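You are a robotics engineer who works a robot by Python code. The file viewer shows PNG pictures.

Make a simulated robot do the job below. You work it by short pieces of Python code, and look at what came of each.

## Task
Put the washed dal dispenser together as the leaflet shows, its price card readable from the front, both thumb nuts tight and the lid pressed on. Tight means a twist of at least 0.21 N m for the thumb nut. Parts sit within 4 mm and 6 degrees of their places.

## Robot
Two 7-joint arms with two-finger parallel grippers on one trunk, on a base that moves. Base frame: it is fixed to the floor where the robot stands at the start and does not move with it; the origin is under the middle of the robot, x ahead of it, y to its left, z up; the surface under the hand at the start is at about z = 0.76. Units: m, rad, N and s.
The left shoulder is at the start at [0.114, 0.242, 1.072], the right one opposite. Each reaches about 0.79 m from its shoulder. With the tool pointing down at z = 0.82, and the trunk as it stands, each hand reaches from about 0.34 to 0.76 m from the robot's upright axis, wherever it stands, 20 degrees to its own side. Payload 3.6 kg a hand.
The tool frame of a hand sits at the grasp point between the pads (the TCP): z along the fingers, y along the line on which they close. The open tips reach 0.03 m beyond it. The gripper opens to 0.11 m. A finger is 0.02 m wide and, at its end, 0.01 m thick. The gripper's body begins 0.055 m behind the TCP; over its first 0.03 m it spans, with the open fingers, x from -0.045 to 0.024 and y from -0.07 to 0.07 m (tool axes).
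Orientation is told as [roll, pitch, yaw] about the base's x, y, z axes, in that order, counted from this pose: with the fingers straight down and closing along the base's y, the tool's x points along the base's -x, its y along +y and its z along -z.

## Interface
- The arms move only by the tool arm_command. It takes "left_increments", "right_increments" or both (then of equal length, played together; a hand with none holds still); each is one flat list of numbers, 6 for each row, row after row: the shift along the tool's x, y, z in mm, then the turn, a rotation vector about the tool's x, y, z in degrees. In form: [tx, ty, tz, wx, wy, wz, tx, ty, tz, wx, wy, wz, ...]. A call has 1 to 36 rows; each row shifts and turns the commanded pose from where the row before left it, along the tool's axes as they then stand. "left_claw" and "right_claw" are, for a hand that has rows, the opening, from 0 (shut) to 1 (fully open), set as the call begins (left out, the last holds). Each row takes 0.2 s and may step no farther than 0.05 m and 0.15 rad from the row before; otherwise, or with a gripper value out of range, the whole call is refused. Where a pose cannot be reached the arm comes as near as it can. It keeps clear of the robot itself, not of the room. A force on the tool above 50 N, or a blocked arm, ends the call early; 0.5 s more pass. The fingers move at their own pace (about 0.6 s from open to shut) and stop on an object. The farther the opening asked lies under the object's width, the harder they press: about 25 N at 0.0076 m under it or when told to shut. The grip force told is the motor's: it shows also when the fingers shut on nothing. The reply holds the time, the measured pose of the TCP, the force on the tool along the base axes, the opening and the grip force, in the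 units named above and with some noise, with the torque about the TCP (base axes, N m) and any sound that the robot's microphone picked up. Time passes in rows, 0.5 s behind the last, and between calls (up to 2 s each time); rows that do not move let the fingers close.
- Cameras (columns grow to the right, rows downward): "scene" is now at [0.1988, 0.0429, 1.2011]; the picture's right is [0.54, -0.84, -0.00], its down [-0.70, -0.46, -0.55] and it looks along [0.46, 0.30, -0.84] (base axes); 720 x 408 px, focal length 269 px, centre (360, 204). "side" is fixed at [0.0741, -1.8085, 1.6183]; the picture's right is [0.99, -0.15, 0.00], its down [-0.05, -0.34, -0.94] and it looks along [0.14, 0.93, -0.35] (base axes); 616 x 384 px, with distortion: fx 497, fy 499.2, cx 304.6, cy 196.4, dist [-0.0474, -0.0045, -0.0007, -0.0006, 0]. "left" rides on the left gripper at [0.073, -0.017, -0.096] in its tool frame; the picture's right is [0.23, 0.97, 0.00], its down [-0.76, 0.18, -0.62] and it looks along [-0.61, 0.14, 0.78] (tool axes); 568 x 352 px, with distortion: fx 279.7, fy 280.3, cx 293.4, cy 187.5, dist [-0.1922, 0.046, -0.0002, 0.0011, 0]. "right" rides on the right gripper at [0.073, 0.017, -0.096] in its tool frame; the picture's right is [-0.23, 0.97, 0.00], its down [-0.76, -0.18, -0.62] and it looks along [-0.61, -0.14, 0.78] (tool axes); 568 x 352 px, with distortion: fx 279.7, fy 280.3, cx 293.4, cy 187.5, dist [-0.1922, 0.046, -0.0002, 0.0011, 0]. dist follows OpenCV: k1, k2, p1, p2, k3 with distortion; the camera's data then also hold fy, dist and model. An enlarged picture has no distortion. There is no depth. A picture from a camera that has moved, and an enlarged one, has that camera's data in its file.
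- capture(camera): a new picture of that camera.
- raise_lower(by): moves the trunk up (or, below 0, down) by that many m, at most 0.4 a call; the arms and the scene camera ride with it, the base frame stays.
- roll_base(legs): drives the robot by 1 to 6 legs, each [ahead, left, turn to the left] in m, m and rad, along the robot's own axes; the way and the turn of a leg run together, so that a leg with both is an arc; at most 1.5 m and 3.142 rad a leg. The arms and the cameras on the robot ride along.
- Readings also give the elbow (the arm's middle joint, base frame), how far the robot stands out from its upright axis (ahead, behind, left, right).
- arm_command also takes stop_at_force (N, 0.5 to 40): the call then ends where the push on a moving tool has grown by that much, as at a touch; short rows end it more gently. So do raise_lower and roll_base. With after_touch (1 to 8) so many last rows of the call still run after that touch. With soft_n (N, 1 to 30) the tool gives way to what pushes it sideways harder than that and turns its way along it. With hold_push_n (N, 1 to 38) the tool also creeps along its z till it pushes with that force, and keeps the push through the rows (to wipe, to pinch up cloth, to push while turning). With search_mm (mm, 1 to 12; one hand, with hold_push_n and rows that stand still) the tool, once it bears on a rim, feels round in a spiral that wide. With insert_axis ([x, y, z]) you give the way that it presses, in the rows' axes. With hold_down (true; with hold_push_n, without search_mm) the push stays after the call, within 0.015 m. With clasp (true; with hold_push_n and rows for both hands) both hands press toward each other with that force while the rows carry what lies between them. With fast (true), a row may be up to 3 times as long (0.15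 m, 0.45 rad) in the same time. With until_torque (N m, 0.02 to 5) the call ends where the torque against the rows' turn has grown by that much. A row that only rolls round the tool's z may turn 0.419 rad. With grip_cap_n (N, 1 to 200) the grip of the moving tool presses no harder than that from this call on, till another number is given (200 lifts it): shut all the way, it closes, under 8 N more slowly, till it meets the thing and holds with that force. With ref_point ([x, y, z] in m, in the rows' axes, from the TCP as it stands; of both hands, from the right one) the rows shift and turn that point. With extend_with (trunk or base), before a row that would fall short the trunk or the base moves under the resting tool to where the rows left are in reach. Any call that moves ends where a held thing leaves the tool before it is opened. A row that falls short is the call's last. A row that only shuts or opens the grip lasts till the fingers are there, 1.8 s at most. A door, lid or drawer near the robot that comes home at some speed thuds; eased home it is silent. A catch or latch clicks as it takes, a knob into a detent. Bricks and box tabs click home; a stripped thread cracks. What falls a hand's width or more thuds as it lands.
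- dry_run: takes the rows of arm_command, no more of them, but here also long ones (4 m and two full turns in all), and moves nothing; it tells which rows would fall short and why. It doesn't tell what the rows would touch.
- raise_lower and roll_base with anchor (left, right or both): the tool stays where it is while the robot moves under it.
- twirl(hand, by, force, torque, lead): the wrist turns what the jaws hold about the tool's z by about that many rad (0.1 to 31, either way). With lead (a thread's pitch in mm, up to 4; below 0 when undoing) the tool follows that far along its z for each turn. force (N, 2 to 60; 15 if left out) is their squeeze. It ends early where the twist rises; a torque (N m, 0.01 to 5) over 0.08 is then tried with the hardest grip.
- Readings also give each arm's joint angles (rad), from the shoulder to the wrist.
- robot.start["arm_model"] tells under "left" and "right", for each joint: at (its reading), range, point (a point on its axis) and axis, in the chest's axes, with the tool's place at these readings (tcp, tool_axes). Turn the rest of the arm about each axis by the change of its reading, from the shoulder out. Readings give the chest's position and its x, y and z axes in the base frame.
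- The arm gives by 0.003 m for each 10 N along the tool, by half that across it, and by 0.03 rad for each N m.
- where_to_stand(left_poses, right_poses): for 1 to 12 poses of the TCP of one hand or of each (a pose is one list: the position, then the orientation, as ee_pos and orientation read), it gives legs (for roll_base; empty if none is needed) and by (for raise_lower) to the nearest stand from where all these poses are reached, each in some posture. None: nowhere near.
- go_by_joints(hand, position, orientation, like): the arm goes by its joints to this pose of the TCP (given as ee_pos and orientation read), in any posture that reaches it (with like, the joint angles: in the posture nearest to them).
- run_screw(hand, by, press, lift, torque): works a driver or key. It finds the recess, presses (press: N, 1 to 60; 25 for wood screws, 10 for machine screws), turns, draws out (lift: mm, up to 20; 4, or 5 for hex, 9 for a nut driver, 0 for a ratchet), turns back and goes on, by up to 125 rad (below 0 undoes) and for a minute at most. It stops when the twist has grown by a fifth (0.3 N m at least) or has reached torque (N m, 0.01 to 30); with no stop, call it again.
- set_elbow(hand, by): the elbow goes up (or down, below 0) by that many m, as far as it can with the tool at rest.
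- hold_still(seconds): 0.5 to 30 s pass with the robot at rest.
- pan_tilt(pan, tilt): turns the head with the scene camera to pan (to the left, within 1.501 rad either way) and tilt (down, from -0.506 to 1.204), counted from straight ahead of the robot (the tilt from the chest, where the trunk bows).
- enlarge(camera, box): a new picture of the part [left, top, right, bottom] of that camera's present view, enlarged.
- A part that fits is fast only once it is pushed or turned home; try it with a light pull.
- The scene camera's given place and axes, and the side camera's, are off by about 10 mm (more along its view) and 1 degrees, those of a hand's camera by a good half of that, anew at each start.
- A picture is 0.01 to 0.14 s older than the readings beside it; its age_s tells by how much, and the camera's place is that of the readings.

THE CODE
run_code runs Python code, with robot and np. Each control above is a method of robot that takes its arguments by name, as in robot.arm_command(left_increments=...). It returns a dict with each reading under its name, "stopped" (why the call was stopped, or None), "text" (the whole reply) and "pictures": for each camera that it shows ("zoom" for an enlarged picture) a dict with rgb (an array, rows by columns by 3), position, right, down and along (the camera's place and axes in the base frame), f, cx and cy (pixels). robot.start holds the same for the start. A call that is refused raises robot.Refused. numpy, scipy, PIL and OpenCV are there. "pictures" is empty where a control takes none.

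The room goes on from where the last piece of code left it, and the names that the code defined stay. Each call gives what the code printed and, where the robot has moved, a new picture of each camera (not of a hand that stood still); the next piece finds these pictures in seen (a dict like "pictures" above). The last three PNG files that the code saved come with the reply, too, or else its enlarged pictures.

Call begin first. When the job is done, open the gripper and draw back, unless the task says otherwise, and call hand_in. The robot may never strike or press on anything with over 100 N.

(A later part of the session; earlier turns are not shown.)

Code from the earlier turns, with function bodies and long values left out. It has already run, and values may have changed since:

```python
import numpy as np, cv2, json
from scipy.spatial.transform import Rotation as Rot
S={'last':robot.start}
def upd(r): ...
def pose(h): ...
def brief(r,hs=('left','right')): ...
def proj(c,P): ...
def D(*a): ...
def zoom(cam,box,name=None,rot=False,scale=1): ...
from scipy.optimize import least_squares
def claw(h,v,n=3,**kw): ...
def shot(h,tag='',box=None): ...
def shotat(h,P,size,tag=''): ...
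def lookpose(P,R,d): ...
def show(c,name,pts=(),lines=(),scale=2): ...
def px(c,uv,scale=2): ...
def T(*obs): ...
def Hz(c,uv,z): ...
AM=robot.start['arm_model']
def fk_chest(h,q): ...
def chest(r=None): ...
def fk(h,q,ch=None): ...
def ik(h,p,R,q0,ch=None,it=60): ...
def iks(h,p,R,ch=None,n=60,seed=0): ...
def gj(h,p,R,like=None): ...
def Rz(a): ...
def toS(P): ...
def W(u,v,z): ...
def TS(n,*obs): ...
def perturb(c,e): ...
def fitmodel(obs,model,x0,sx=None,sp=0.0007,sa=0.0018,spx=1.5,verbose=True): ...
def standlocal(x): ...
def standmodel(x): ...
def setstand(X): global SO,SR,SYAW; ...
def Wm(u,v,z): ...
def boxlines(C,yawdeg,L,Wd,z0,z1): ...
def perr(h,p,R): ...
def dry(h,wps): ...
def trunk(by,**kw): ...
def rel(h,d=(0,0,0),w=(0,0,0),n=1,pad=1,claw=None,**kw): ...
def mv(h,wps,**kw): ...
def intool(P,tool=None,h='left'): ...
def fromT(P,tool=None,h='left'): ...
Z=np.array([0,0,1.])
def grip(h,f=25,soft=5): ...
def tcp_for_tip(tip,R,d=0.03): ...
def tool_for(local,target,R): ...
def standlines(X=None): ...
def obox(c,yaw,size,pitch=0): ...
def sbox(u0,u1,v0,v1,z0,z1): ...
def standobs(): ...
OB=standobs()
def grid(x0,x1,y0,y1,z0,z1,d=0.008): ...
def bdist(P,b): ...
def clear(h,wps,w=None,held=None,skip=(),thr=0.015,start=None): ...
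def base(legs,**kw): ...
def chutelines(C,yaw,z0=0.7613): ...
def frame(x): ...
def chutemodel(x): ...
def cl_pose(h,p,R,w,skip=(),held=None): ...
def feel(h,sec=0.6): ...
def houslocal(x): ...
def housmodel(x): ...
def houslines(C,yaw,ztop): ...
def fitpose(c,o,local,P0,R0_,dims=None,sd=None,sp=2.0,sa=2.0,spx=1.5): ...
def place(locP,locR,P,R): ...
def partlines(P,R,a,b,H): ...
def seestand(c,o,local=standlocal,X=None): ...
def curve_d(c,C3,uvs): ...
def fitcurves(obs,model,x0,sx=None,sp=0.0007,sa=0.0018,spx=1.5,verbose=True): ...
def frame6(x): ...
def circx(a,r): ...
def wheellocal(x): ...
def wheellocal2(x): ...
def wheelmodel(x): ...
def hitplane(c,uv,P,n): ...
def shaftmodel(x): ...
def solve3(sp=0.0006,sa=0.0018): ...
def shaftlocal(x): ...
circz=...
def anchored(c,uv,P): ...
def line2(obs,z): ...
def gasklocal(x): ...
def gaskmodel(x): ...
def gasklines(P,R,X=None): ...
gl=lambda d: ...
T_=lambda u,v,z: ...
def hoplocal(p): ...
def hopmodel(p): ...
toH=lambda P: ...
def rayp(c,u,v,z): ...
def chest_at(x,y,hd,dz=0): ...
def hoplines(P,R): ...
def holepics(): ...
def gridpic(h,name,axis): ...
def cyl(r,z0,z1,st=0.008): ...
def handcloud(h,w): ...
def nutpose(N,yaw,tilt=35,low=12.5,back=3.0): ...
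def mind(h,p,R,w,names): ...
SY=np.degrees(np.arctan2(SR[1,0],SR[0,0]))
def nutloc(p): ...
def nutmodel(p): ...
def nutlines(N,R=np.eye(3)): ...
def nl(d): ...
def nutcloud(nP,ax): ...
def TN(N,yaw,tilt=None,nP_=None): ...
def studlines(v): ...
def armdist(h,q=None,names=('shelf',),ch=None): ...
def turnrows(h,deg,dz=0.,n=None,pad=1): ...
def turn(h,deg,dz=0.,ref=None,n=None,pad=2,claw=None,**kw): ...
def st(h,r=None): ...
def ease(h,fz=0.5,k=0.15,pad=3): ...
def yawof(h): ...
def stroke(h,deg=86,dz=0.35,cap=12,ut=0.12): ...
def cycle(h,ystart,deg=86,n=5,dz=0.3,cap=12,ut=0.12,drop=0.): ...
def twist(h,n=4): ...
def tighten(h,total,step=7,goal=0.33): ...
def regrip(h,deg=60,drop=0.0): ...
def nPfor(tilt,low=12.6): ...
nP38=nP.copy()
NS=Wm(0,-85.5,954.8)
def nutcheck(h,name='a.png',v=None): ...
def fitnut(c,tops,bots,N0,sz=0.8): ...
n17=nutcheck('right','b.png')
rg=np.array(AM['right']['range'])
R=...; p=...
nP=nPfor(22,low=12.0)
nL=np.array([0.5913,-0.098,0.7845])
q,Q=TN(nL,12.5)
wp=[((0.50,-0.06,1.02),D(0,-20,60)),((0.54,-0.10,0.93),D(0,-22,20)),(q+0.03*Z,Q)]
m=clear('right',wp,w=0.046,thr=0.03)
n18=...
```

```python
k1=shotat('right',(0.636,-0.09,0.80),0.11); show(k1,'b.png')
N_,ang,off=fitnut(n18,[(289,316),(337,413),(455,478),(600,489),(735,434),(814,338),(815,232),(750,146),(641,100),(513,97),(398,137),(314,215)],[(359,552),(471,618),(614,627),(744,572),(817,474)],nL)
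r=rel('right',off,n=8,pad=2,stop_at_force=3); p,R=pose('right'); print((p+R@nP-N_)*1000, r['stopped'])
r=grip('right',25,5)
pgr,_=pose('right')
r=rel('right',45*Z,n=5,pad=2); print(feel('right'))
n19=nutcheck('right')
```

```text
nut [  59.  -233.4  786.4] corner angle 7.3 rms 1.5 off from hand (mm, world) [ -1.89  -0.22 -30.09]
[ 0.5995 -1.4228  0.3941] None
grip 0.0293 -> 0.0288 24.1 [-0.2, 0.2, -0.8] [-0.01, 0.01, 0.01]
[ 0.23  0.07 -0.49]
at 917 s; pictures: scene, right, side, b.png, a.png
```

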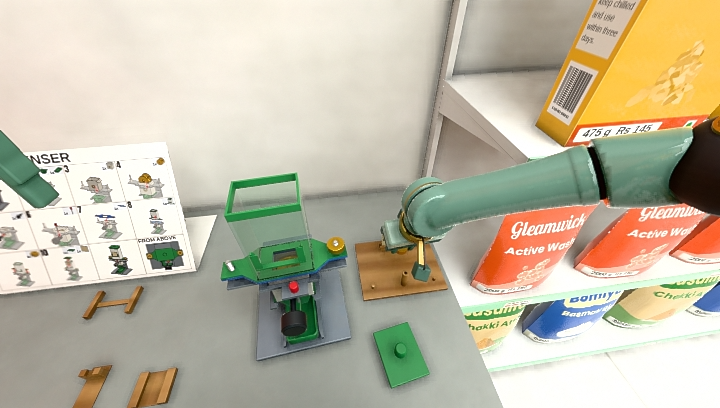

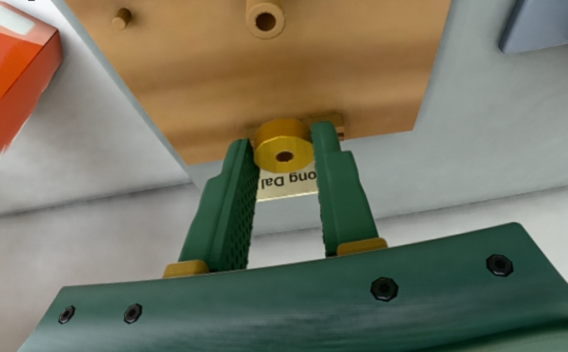

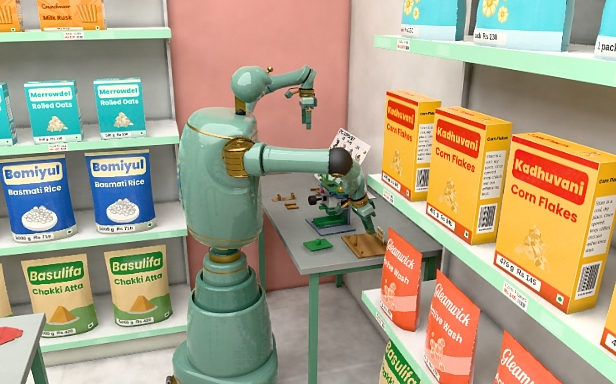

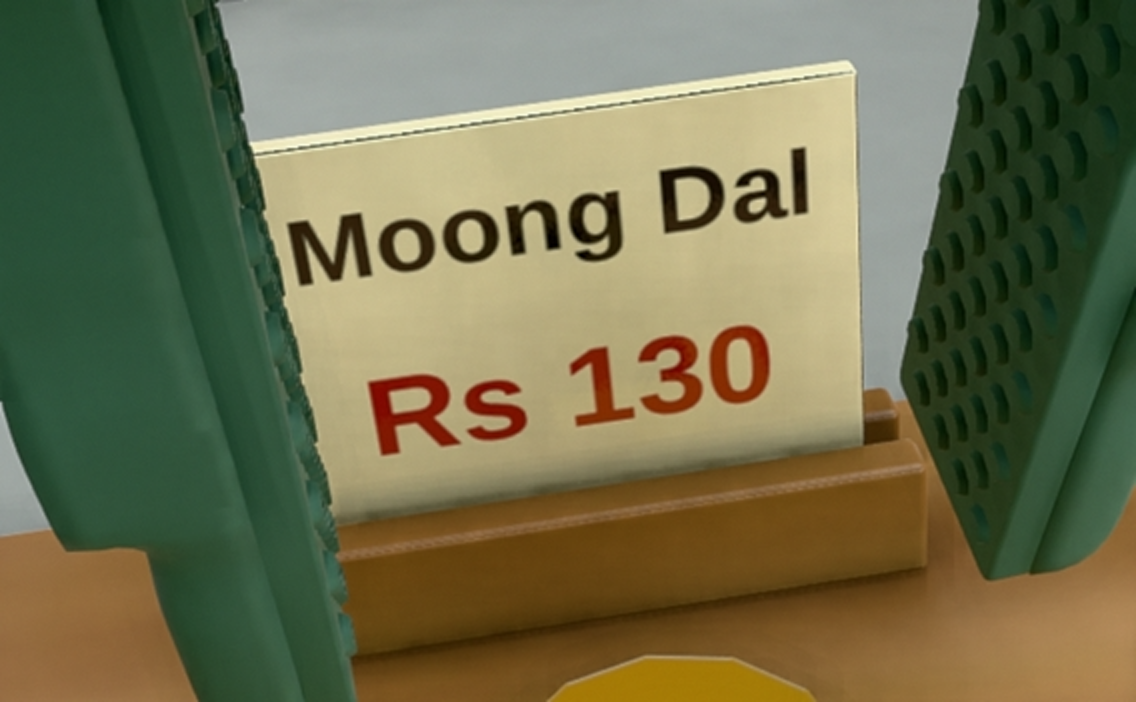

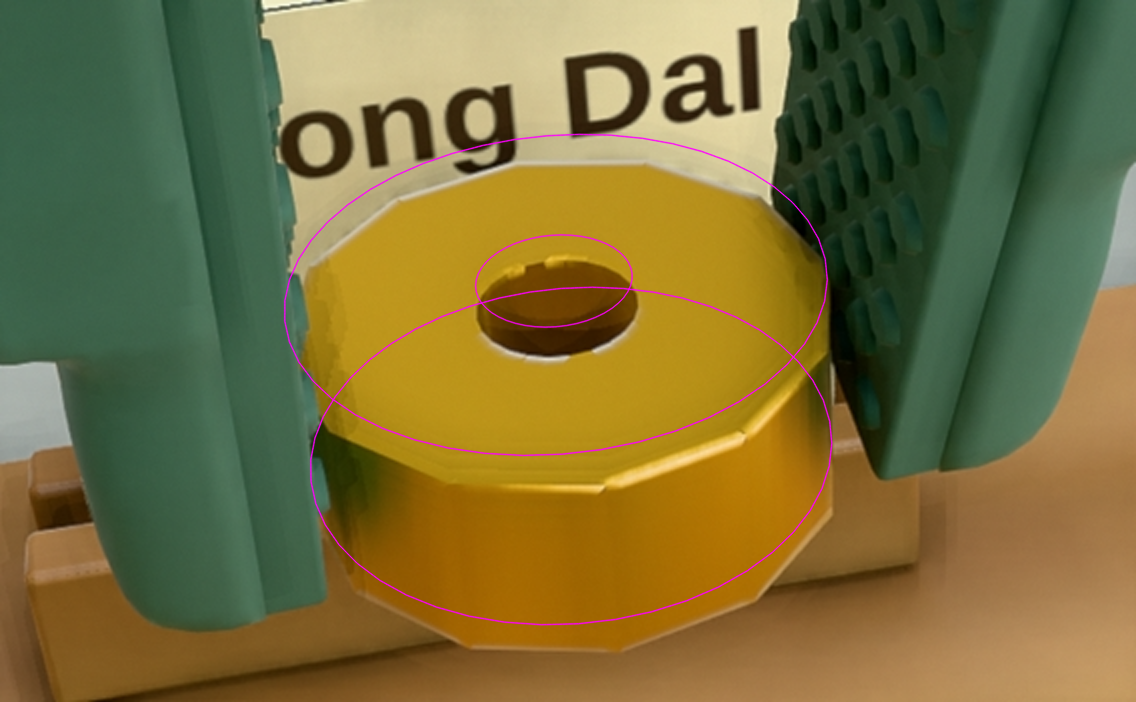

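```python
OB.pop('nutL',None)
r=rel('right',45*Z,n=3,pad=0)
r=base([[-0.085,0.0,0]])
heldn=nutcloud(nP,np.array([-np.sin(np.radians(22)),0,-np.cos(np.radians(22))]))
NT=np.array([0.325,0.03,0.7765])
wp=[TN((0.42,-0.06,0.88),35),TN(NT+[0,0,0.05],60),TN(NT+[0,0,0.008],60)]
print(dry('right',wp)); m=clear('right',wp,held=heldn,thr=0.04)
q,Q=TN(NT,-60); print(iks('left',q,Q,n=10)[:1])
```

```text
left pos [0.321  0.3579 1.1697] ori [ 0.  -0.2  0.7] F [-0.9, 0.2, 0.8] T [0.03, -0.03, 0.0] w 0.1099 g 0.1
right pos [ 0.4936 -0.1002  0.8962] ori [  0.1 -21.9  12.3] F [0.4, 0.9, -1.3] T [-0.02, 0.06, 0.02] w 0.0288 g 24.0
   stops so far: 1 t= 919.0
[-0.0535, 0.0013, -0.012] [0.576, 0.31, 0.6, 0.412]
every row is in reach
True
close: {'fing-table': (11, 2, 1.0), 'held-table': (7, 2, 1.0)}
[(np.float64(0.24541002863952288), array([ 1.6967,  0.3887, -2.2522,  2.0788, -2.6169,  0.8853, -2.3264]), array([0.3208, 0.3346, 1.1386]))]
at 919 s; pictures: scene, right, left, side
```

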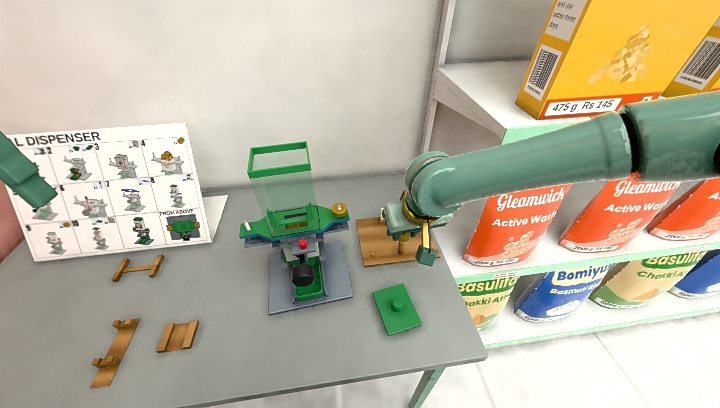

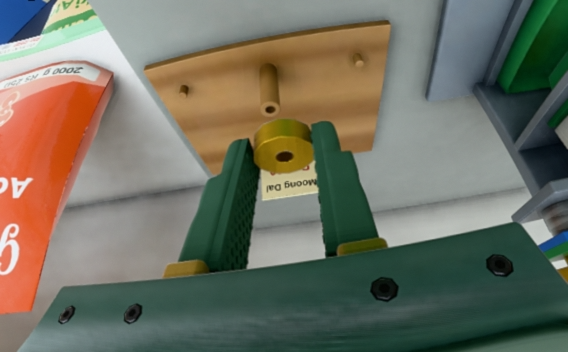

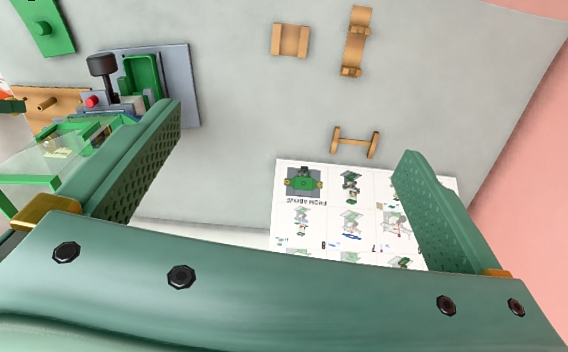

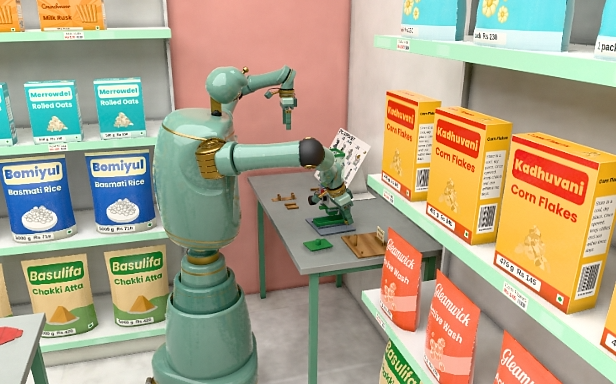

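```python
NT=np.array([0.322,0.015,0.7765])
for yw in(-30,-45,-60):
    q,Q=TN(NT,yw); print(yw,mind('left',q,Q,0.046,['knob','sbase','tray','lid','chute','pin']))
wp=[TN((0.42,-0.06,0.88),35),TN(NT+[0,0,0.05],60),TN(NT+[0,0,0.010],60)]
r=mv('right',wp,step=0.03,fine=0)
r=rel('right',-18*Z,n=9,pad=1,stop_at_force=2.5); brief(r,('right',)); p,R=pose('right'); NT2=p+R@nP; print(NT2)
if r['stopped']:
    r=claw('right',0.33,n=3); r=claw('right',0.42,n=2)
    n20=nutcheck('right')
    r=rel('right',60*Z,n=4,pad=0)
    wp=[((0.33,-0.20,0.97),D(0,-10,45))]
    print(dry('right',wp)); clear('right',wp); r=mv('right',wp,fine=0)
    l2=shotat('right',(0.393,-0.087,0.77),0.16); show(l2,'b.png')
```

```text
-30 ('body-knob', 46)
-45 ('body-knob', 36)
-60 ('body-knob', 31)
right pos [0.3177 0.0081 0.8051] ori [ -0.1 -21.9  59.8] F [0.3, 0.1, -1.1] T [-0.02, 0.04, 0.01] w 0.0288 g 24.4
   right joints allow a turn about the tool's z of: [1.92, -4.712] | stops so far: 1 t= 921.6
   err [ 0.8  1.9 -1. ] [-0.12  0.01 -0.2 ] q [1.646, 0.241, -2.166, 1.981, 1.093, -0.953, 1.283]
right pos [0.3173 0.0076 0.7979] ori [  0.1 -21.9  59.8] F [-0.5, -0.4, -0.8] T [-0.03, 0.01, 0.02] w 0.0288 g 24.1
STOPPED: stopped in row 7 (right hand): the force on the tool changed by as much as was asked; the commanded pose now lies on the row's line, as far along as the tool got
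   right joints allow a turn about the tool's z of: [2.618, -4.712] | stops so far: 1 | stopped in row 7 (right hand): the force on the tool changed by as much as was asked; the commanded pose now lies on the row's line, as far along as the tool got t= 923.4
[0.3224 0.0163 0.7783]
every row is in reach
True
close: {}
right pos [ 0.3285 -0.1982  0.9699] ori [ -0.2 -10.1  45.4] F [-0.2, -0.1, 0.3] T [0.02, -0.03, -0.02] w 0.0467 g 0.3
   right joints allow a turn about the tool's z of: [2.094, -4.014] | stops so far: 1 t= 929.1
   err [-1.5  1.8 -0.1] [-0.06 -0.26  0.34] q [2.241, 0.913, -2.19, 2.349, 1.894, -1.253, 0.915]
at 929 s; pictures: scene, right, side, a.png, b.png
```

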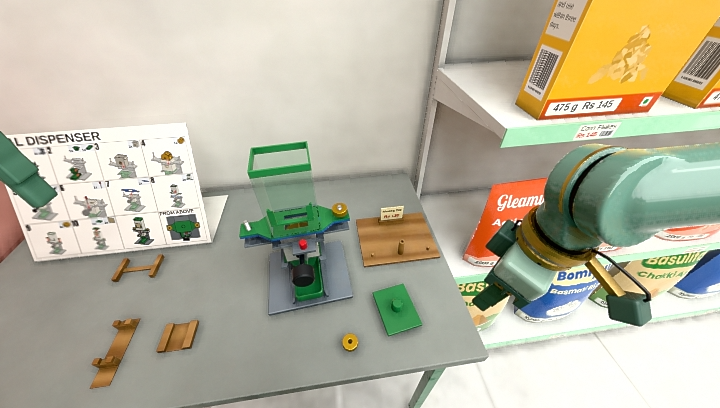

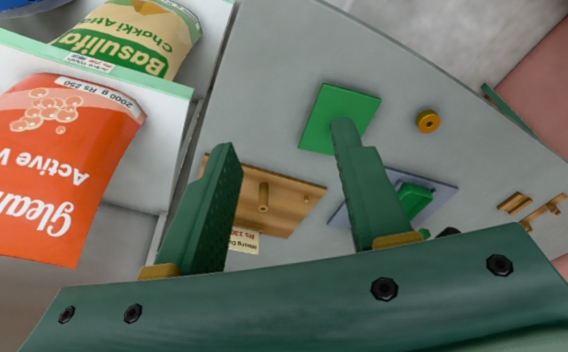

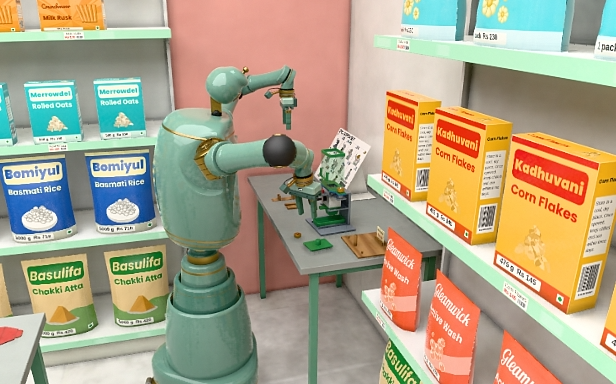

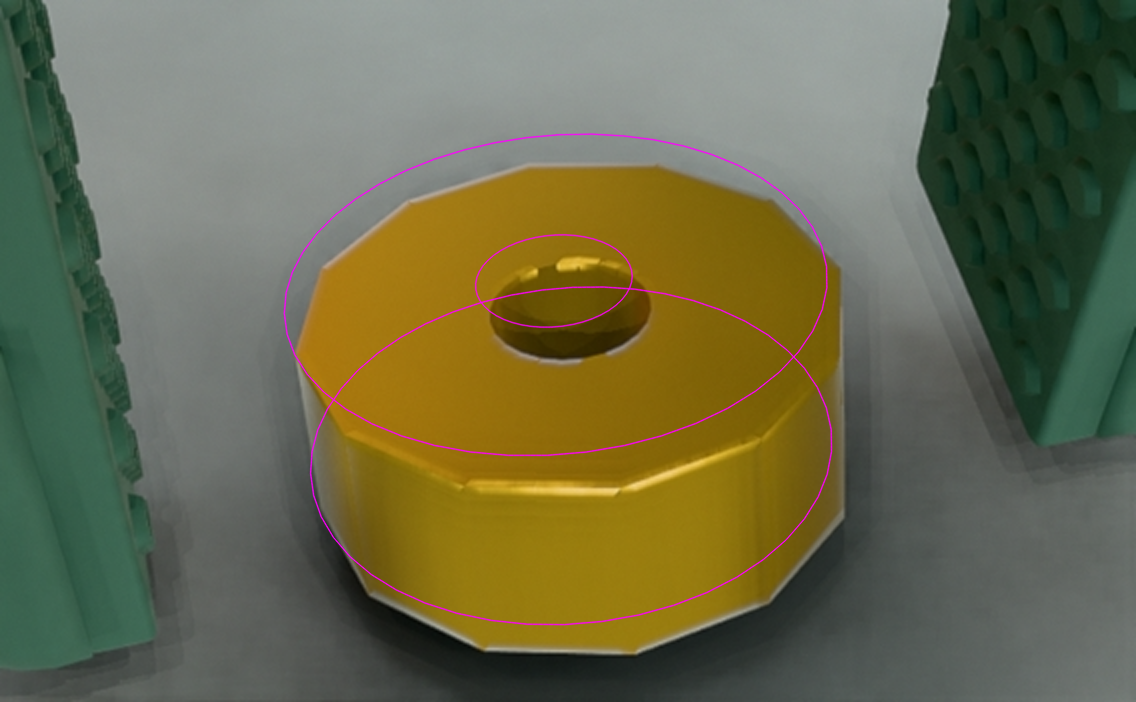

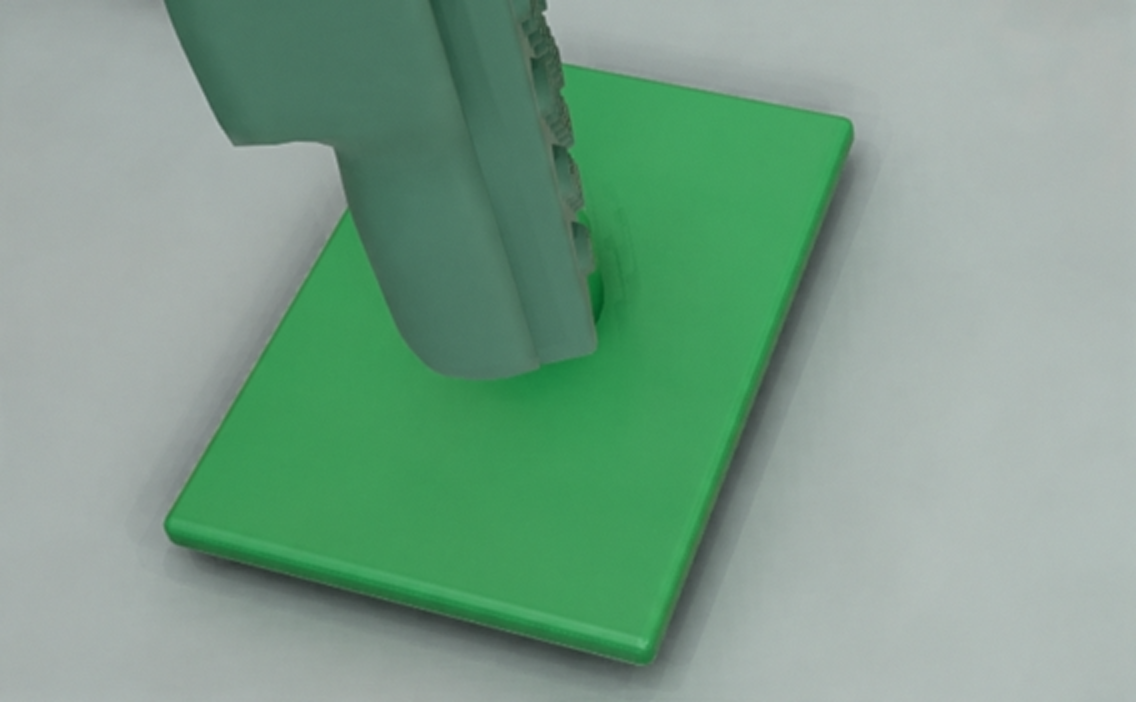

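```python
N_,ang,off=fitnut(n20,[(296,358),(345,434),(465,492),(622,494),(764,440),(843,357),(841,268),(773,199),(659,165),(528,164),(408,201),(321,269)],[(369,594),(484,650),(637,654),(771,602),(845,517)],np.r_[NT2[:2],0.7765])
NT3=np.r_[N_[:2],0.7765]; yl=ang+30+22.5-135; print(NT3,yl)
q,Q=TN(NT3,yl)
wp=[((0.31,0.22,1.05),D(0,-10,-35)),((0.30,0.07,0.93),Q),(q+0.03*Z,Q)]
ok=dry('left',wp+[(q,Q)]); m=clear('left',wp+[(q+0.01*Z,Q)],w=0.046,thr=0.04)
if ok and m>0.011:
    r=mv('left',wp,claw=0.42,step=0.035); print(armdist('left',names=('hopper','gasket','knob')))
    c=shotat('left',NT3-0.004*Z,0.06); show(c,'a.png',lines=[circz(NT3,0.0145)]); n21=c
```

```text
nut [-177.7  -64.2  776.9] corner angle 25.5 rms 1.5 off from hand (mm, world) [-0.09 -1.29 -1.27]
[0.3225 0.0164 0.7765] -56.954207260938574
every row is in reach
close: {'body-knob': (28, 2, 0.75), 'fing-table': (13, 3, 1.0)}
left pos [0.3175 0.0244 0.825 ] ori [  0.  -21.7 -57. ] F [-0.5, -0.3, 0.1] T [-0.01, -0.01, 0.02] w 0.0464 g 0.1
   left joints allow a turn about the tool's z of: [4.887, -1.92] | stops so far: 1 t= 933.5
   err [ 0.6 -0.5 -1.1] [0.29 0.19 0.  ] q [1.496, 0.471, -1.951, 2.105, 1.154, -1.194, 1.215]
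{'hopper': 153, 'gasket': 160, 'knob': 89}
at 934 s; pictures: scene, left, side, a.png
```

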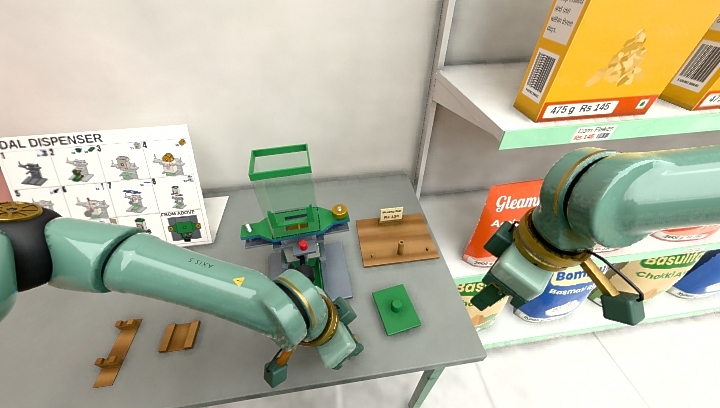

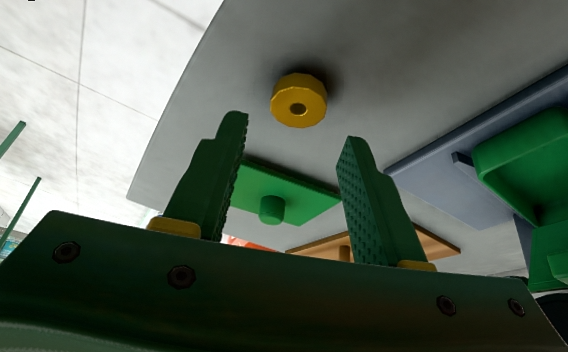

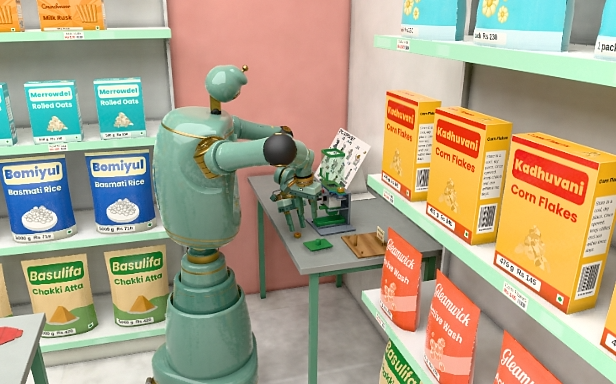

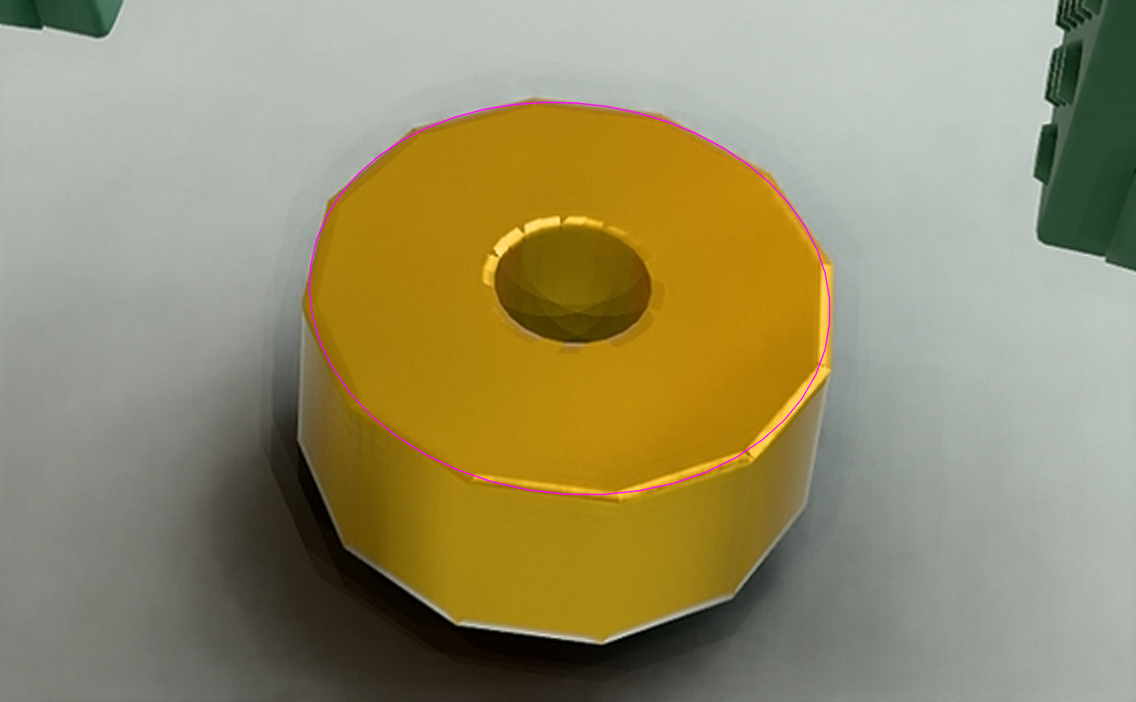

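```python
l3=shotat('left',(0.393,-0.087,0.775),0.15); show(l3,'b.png')
r=mv('left',[(q+0.002*Z,Q)],stop_at_force=3)
p,R=pose('left'); r=rel('left',(q-p)*1000,n=2,pad=2,stop_at_force=3); p,R=pose('left'); print((p-q)*1000)
r=grip('left',25,5)
r=rel('left',40*Z,n=5,pad=2); print(feel('left'))
n22=nutcheck('left')
```

```text
left pos [0.3167 0.0276 0.796 ] ori [  0.1 -22.3 -56.9] F [0.5, 0.1, 0.3] T [0.0, 0.01, -0.03] w 0.0464 g 0.1
   left joints allow a turn about the tool's z of: [4.712, -2.618] | stops so far: 1 t= 935.6
   err [-0.2  2.7 -2.1] [-0.21 -0.2   0.08] q [1.422, 0.473, -1.967, 2.059, 1.056, -1.159, 1.201]
[-0.4406 -2.3248 -0.0616]
grip 0.0293 -> 0.0287 23.4 [0.9, 0.3, 1.5] [-0.01, -0.09, 0.01]
[ 0.62 -0.24 -0.53]
at 943 s; pictures: scene, left, side, b.png, a.png
```

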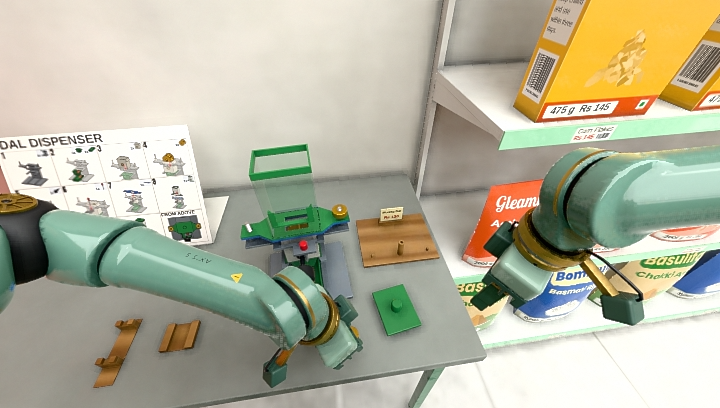

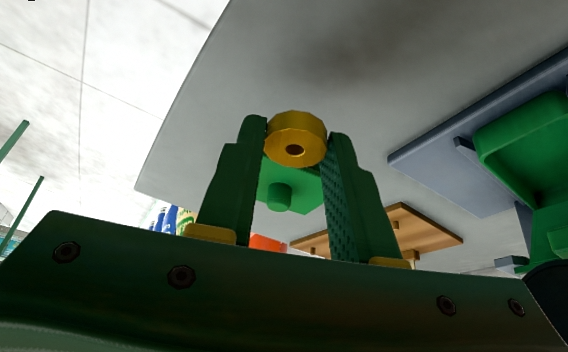

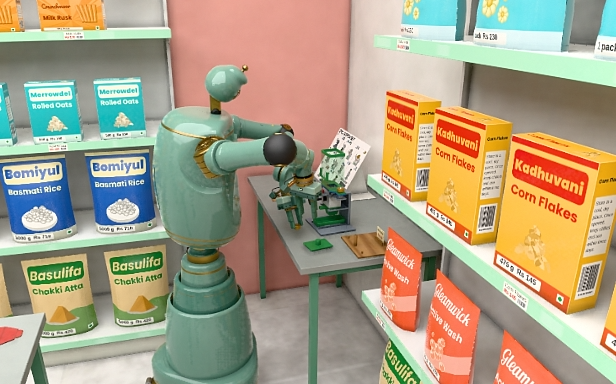

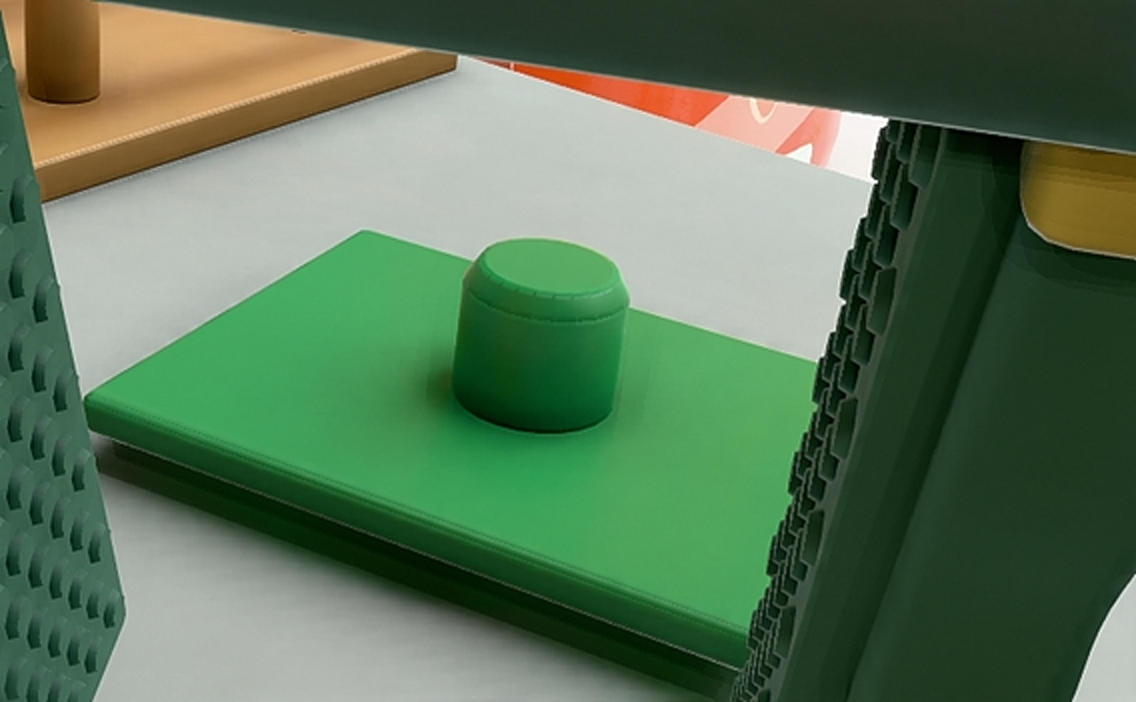

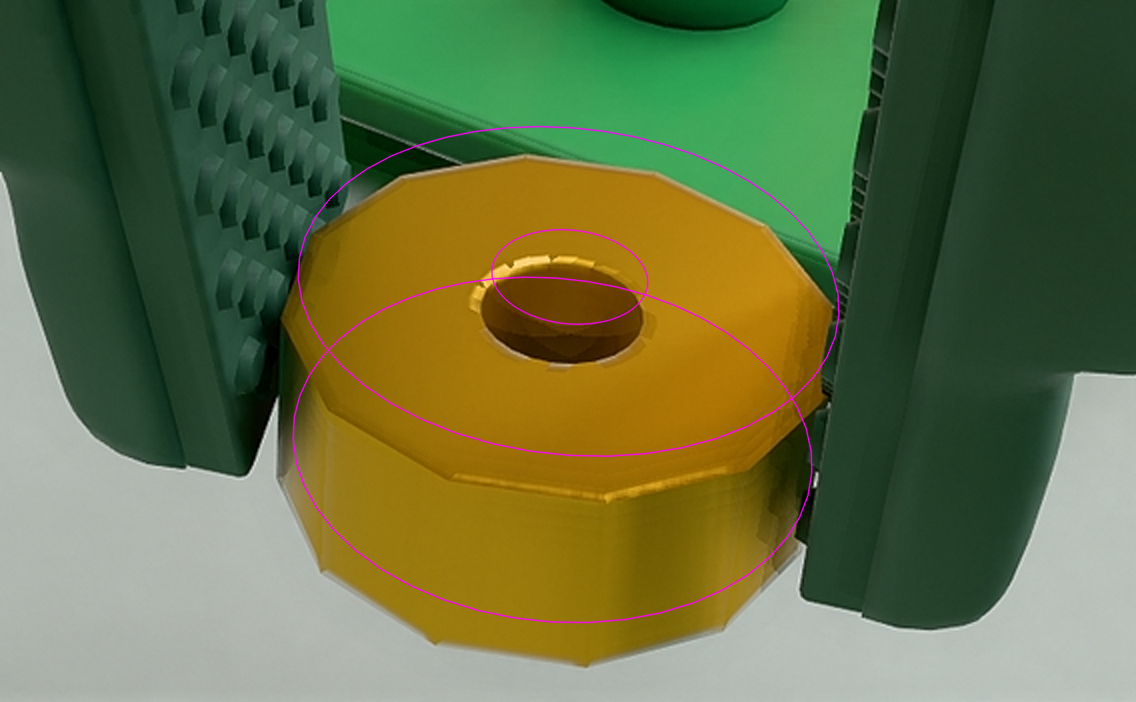

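```python
tops=[(283,315),(326,410),(452,480),(606,503),(747,471),(826,403),(834,314),(764,226),(653,173),(525,155),(402,176),(312,234)]; bots=[(277,479),(321,571),(436,643),(586,667),(725,629)]
p,R=pose('left'); N_,ang,off=fitnut(n22,tops,bots,p+R@nP,sz=2)
def fitnut6(c,tops,bots,N0,ang):
    def res(x):
        N=N0+x[:3]/1000; Rr=Rot.from_rotvec(np.radians([x[4],x[5],0])).as_matrix(); out=[]
        for pts,z in((tops,-0.0002),(bots,-0.01094)):
            a=np.radians(x[3]+30*np.arange(12)); V_=proj(c,N+np.c_[0.01484*np.cos(a),0.01484*np.sin(a),0*a+z]@Rr.T)
            for uv in pts:
                d=V_-np.array(px(c,uv)); out+=list(d[np.argmin(np.linalg.norm(d,axis=1))])
        return np.r_[out,x[:3]/2]
    s=least_squares(res,[0,0,0,ang,0,0]); print(np.round(s.x,2),np.sqrt(np.mean(s.fun**2))*2)
    tp,tR=c['tool']; return tR.T@(N0+s.x[:3]/1000-tp),tR.T@Rot.from_rotvec(np.radians([s.x[4],s.x[5],0])).as_matrix()@Z
nPl,axl=fitnut6(n22,tops,bots,N_,ang); print(nPl*1000,axl,np.degrees(np.arcsin(-axl[0])),np.degrees(np.arcsin(axl[1])))
NL=Wm(0,85.5,961); YL=SY-90
nP22=nP.copy(); nP=nPl.copy(); heldn=nutcloud(nP,axl)
wp=[TN((0.31,0.06,0.93),-57),TN((0.35,0.22,1.0),-57),TN(Wm(-10,105,1005),YL+20),TN(Wm(0,85.5,995),YL+20)]
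print(dry('left',wp+[TN(NL,YL+a) for a in(20,45,20,0,-20,-45)])); m=clear('left',wp,held=heldn,thr=0.03)
for a in(-45,-20,0,20,45): print(a,mind('left',*TN(Wm(0,85.5,955),YL+a),0.038,['hopper','holder','leaflet']))
```

```text
nut [-181.3  -65.6  816.9] corner angle 23.3 rms 2.5 off from hand (mm, world) [-1.05  1.48 -1.  ]
[-0.   -0.03 -0.03 23.66  0.5  -0.48] 2.123318885641861
[-0.0179 -0.1082 22.2172] [-0.3753 -0.009  -0.9269] 22.04144457498862 -0.5150638175766877
every row is in reach
True
close: {'held-studL': (18, 3, 1.0), 'fing-studL': (23, 3, 1.0), 'fing-hopper': (20, 3, 1.0), 'body-hopper': (21, 3, 1.0), 'held-hopper': (26, 3, 1.0)}
-45 ('fing-hopper', 10)
-20 ('fing-hopper', 18)
0 ('body-hopper', 27)
20 ('fing-hopper', 18)
45 ('body-hopper', 10)
at 943 s; pictures: scene, side
```

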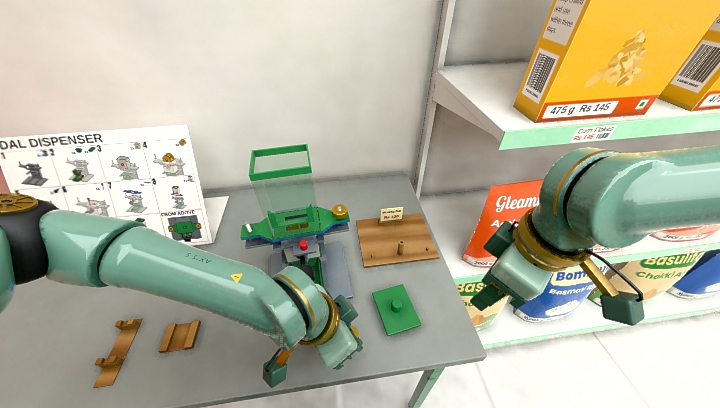

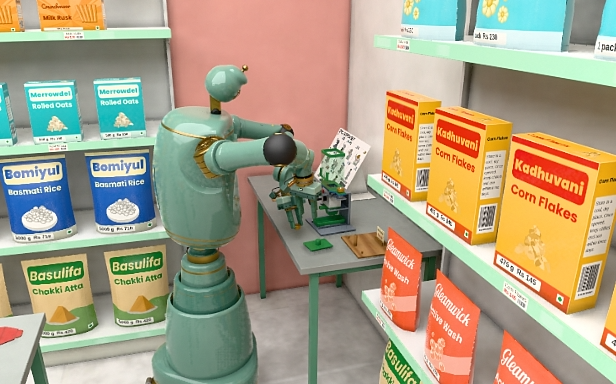

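```python
wp=[TN((0.31,0.06,0.93),-57),TN((0.35,0.22,1.0),-65),TN(Wm(-10,105,1005),YL-10),TN(Wm(0,85.5,995),YL-25)]
ok=dry('left',wp); m=clear('left',wp,held=heldn,thr=0.02)
if ok and m>0.012:
    r=mv('left',wp,step=0.03,fine=0)
    r=mv('left',[TN(Wm(0,85.5,982),YL-25)],stop_at_force=3); st('left'); print(armdist('left',names=('hopper','leaflet')))
    r=upd(robot.pan_tilt(pan=0.3,tilt=0.7))
    c=shotat('left',Wm(0,85.5,962),0.08); N=fromT(nP); show(c,'a.png',lines=studlines(85.5)+[circz(N,0.0145),circz(N,0.0042)]); n23=c
    def szoom(P,hw=30,name='b.png'):
        sc=robot.capture(camera='scene')['pictures']['scene']; d=np.array(P)-np.array(sc['position']); z=d@np.array(sc['along'])
        u=sc['cx']+sc['f']*(d@np.array(sc['right']))/z; v=sc['cy']+sc['f']*(d@np.array(sc['down']))/z
        return zoom('scene',[u-hw,v-hw*0.6,u+hw,v+hw*0.6],name,scale=2)
    z2=szoom(Wm(0,85.5,960),50)
```

```text
every row is in reach
close: {'fing-hopper': (18, 3, 1.0), 'body-hopper': (19, 3, 1.0), 'held-studL': (18, 3, 1.0)}
left pos [0.468  0.21   1.0155] ori [  -0.1  -22.1 -102.8] F [1.0, -0.1, -1.2] T [-0.03, -0.01, 0.04] w 0.0287 g 23.3
   left joints allow a turn about the tool's z of: [3.142, -4.014] | stops so far: 1 t= 946.6
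   err [ 2.2  1.1 -0.1] [-0.03  0.12 -0.22] q [1.798, 0.841, -1.651, 1.573, 2.45, -1.632, -0.604]
left pos [0.4656 0.2082 1.0021] ori [   0.3  -21.9 -102.7] F [0.1, 0.8, -0.5] T [0.01, -0.02, 0.0] w 0.0287 g 23.1
   left joints allow a turn about the tool's z of: [3.142, -4.014] | stops so far: 1 t= 948.0
   err [-0.2 -0.7 -0.5] [-0.   -0.27 -0.01] q [1.772, 0.852, -1.648, 1.595, 2.41, -1.595, -0.611]
N [ -0.2  84.9 981.5] yaw -102.7 F [ 0.3  0.8 -0.5] T [-0.01 -0.01  0.  ] w 0.0287 g 23.1 t 948.0  
{'hopper': 48, 'leaflet': 285}
at 949 s; pictures: scene, left, side, a.png, b.png
```

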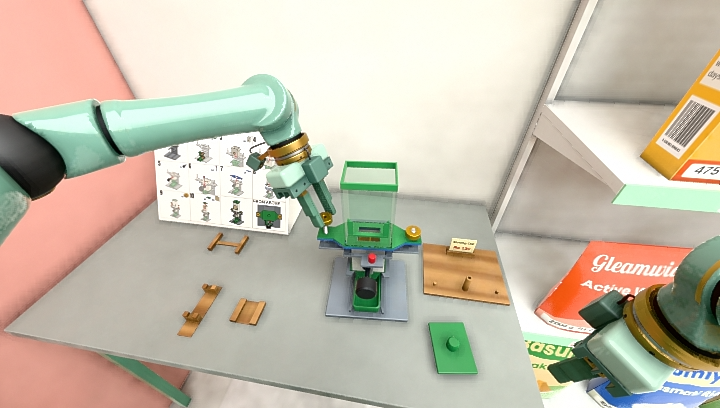

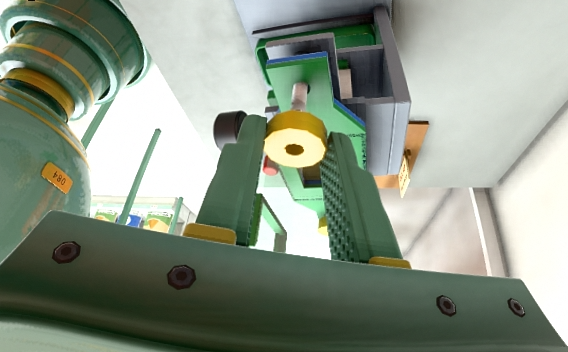

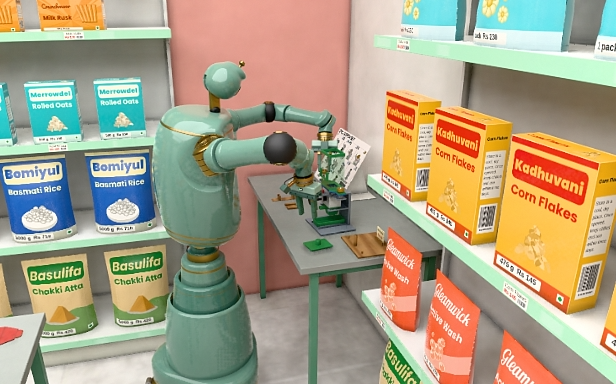

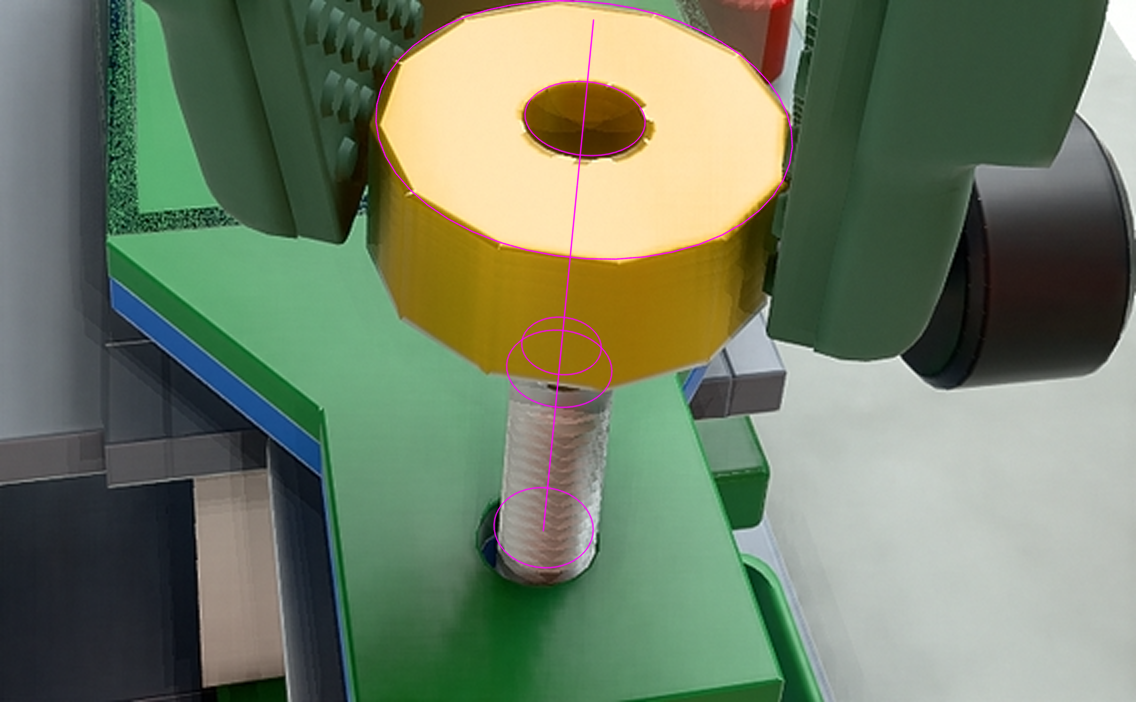

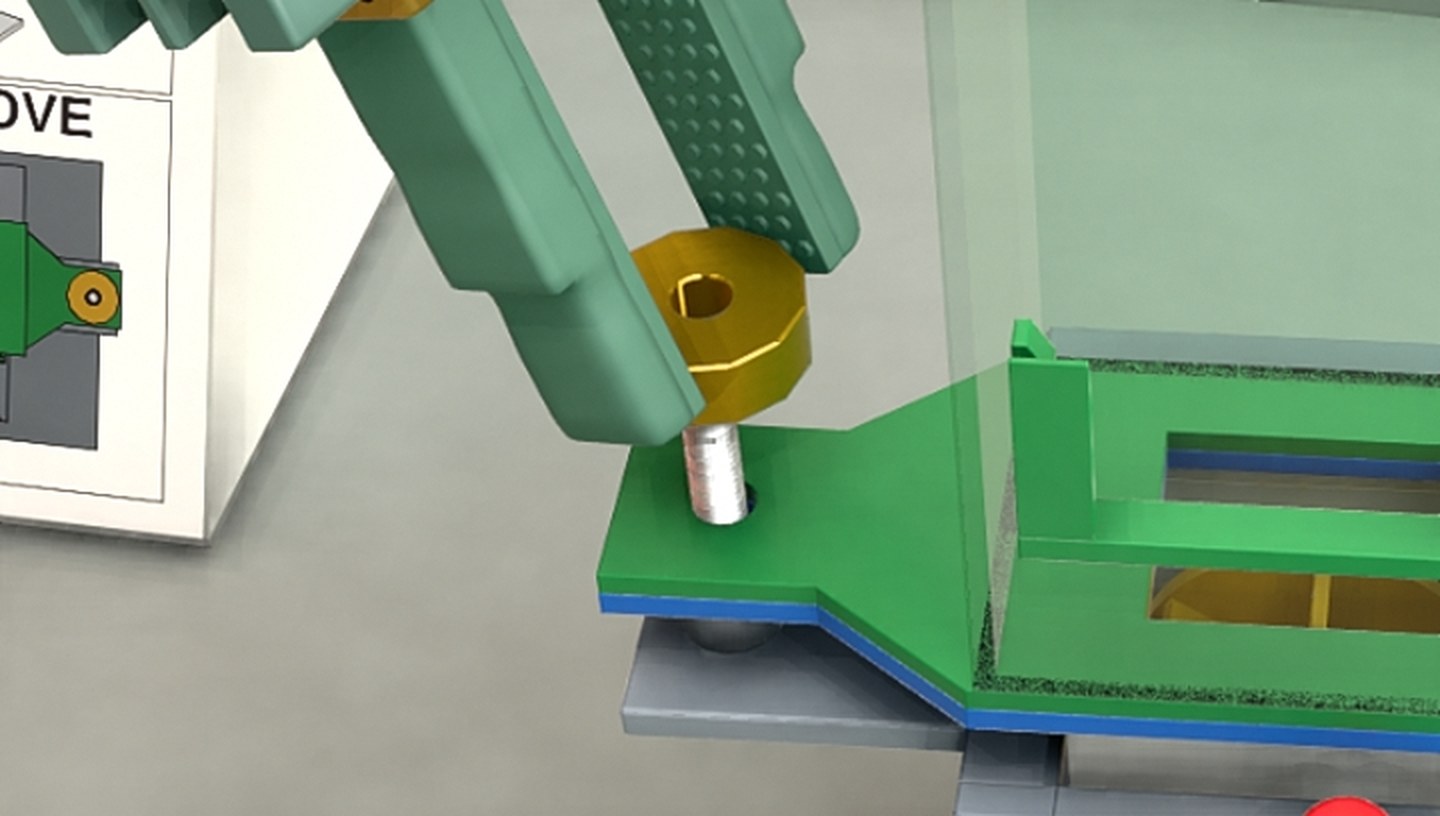

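```python
r=rel('left',1.2*np.array([np.cos(np.radians(80)),np.sin(np.radians(80)),0])-2*Z,n=2,pad=1,stop_at_force=2.5)
r=rel('left',-9*Z,n=9,pad=3,stop_at_force=3); st('left'); print(feel('left'))
c=shotat('left',Wm(0,85.5,962),0.08); N=fromT(nP); show(c,'a.png',lines=studlines(85.5)+[circz(N,0.0145),circz(N,0.0042)])
z2=szoom(Wm(0,85.5,960),50)
```

```text
N [  1.2  86.4 976.4] yaw -102.7 F [-0.7  0.4 -0.8] T [ 0.   -0.03 -0.01] w 0.0287 g 23.8 t 951.7 STOP stopped in row 6 (left hand): the force on the tool changed by as much as was asked; the c 
[-0.57  0.02 -0.37]
at 952 s; pictures: scene, left, side, a.png, b.png
```

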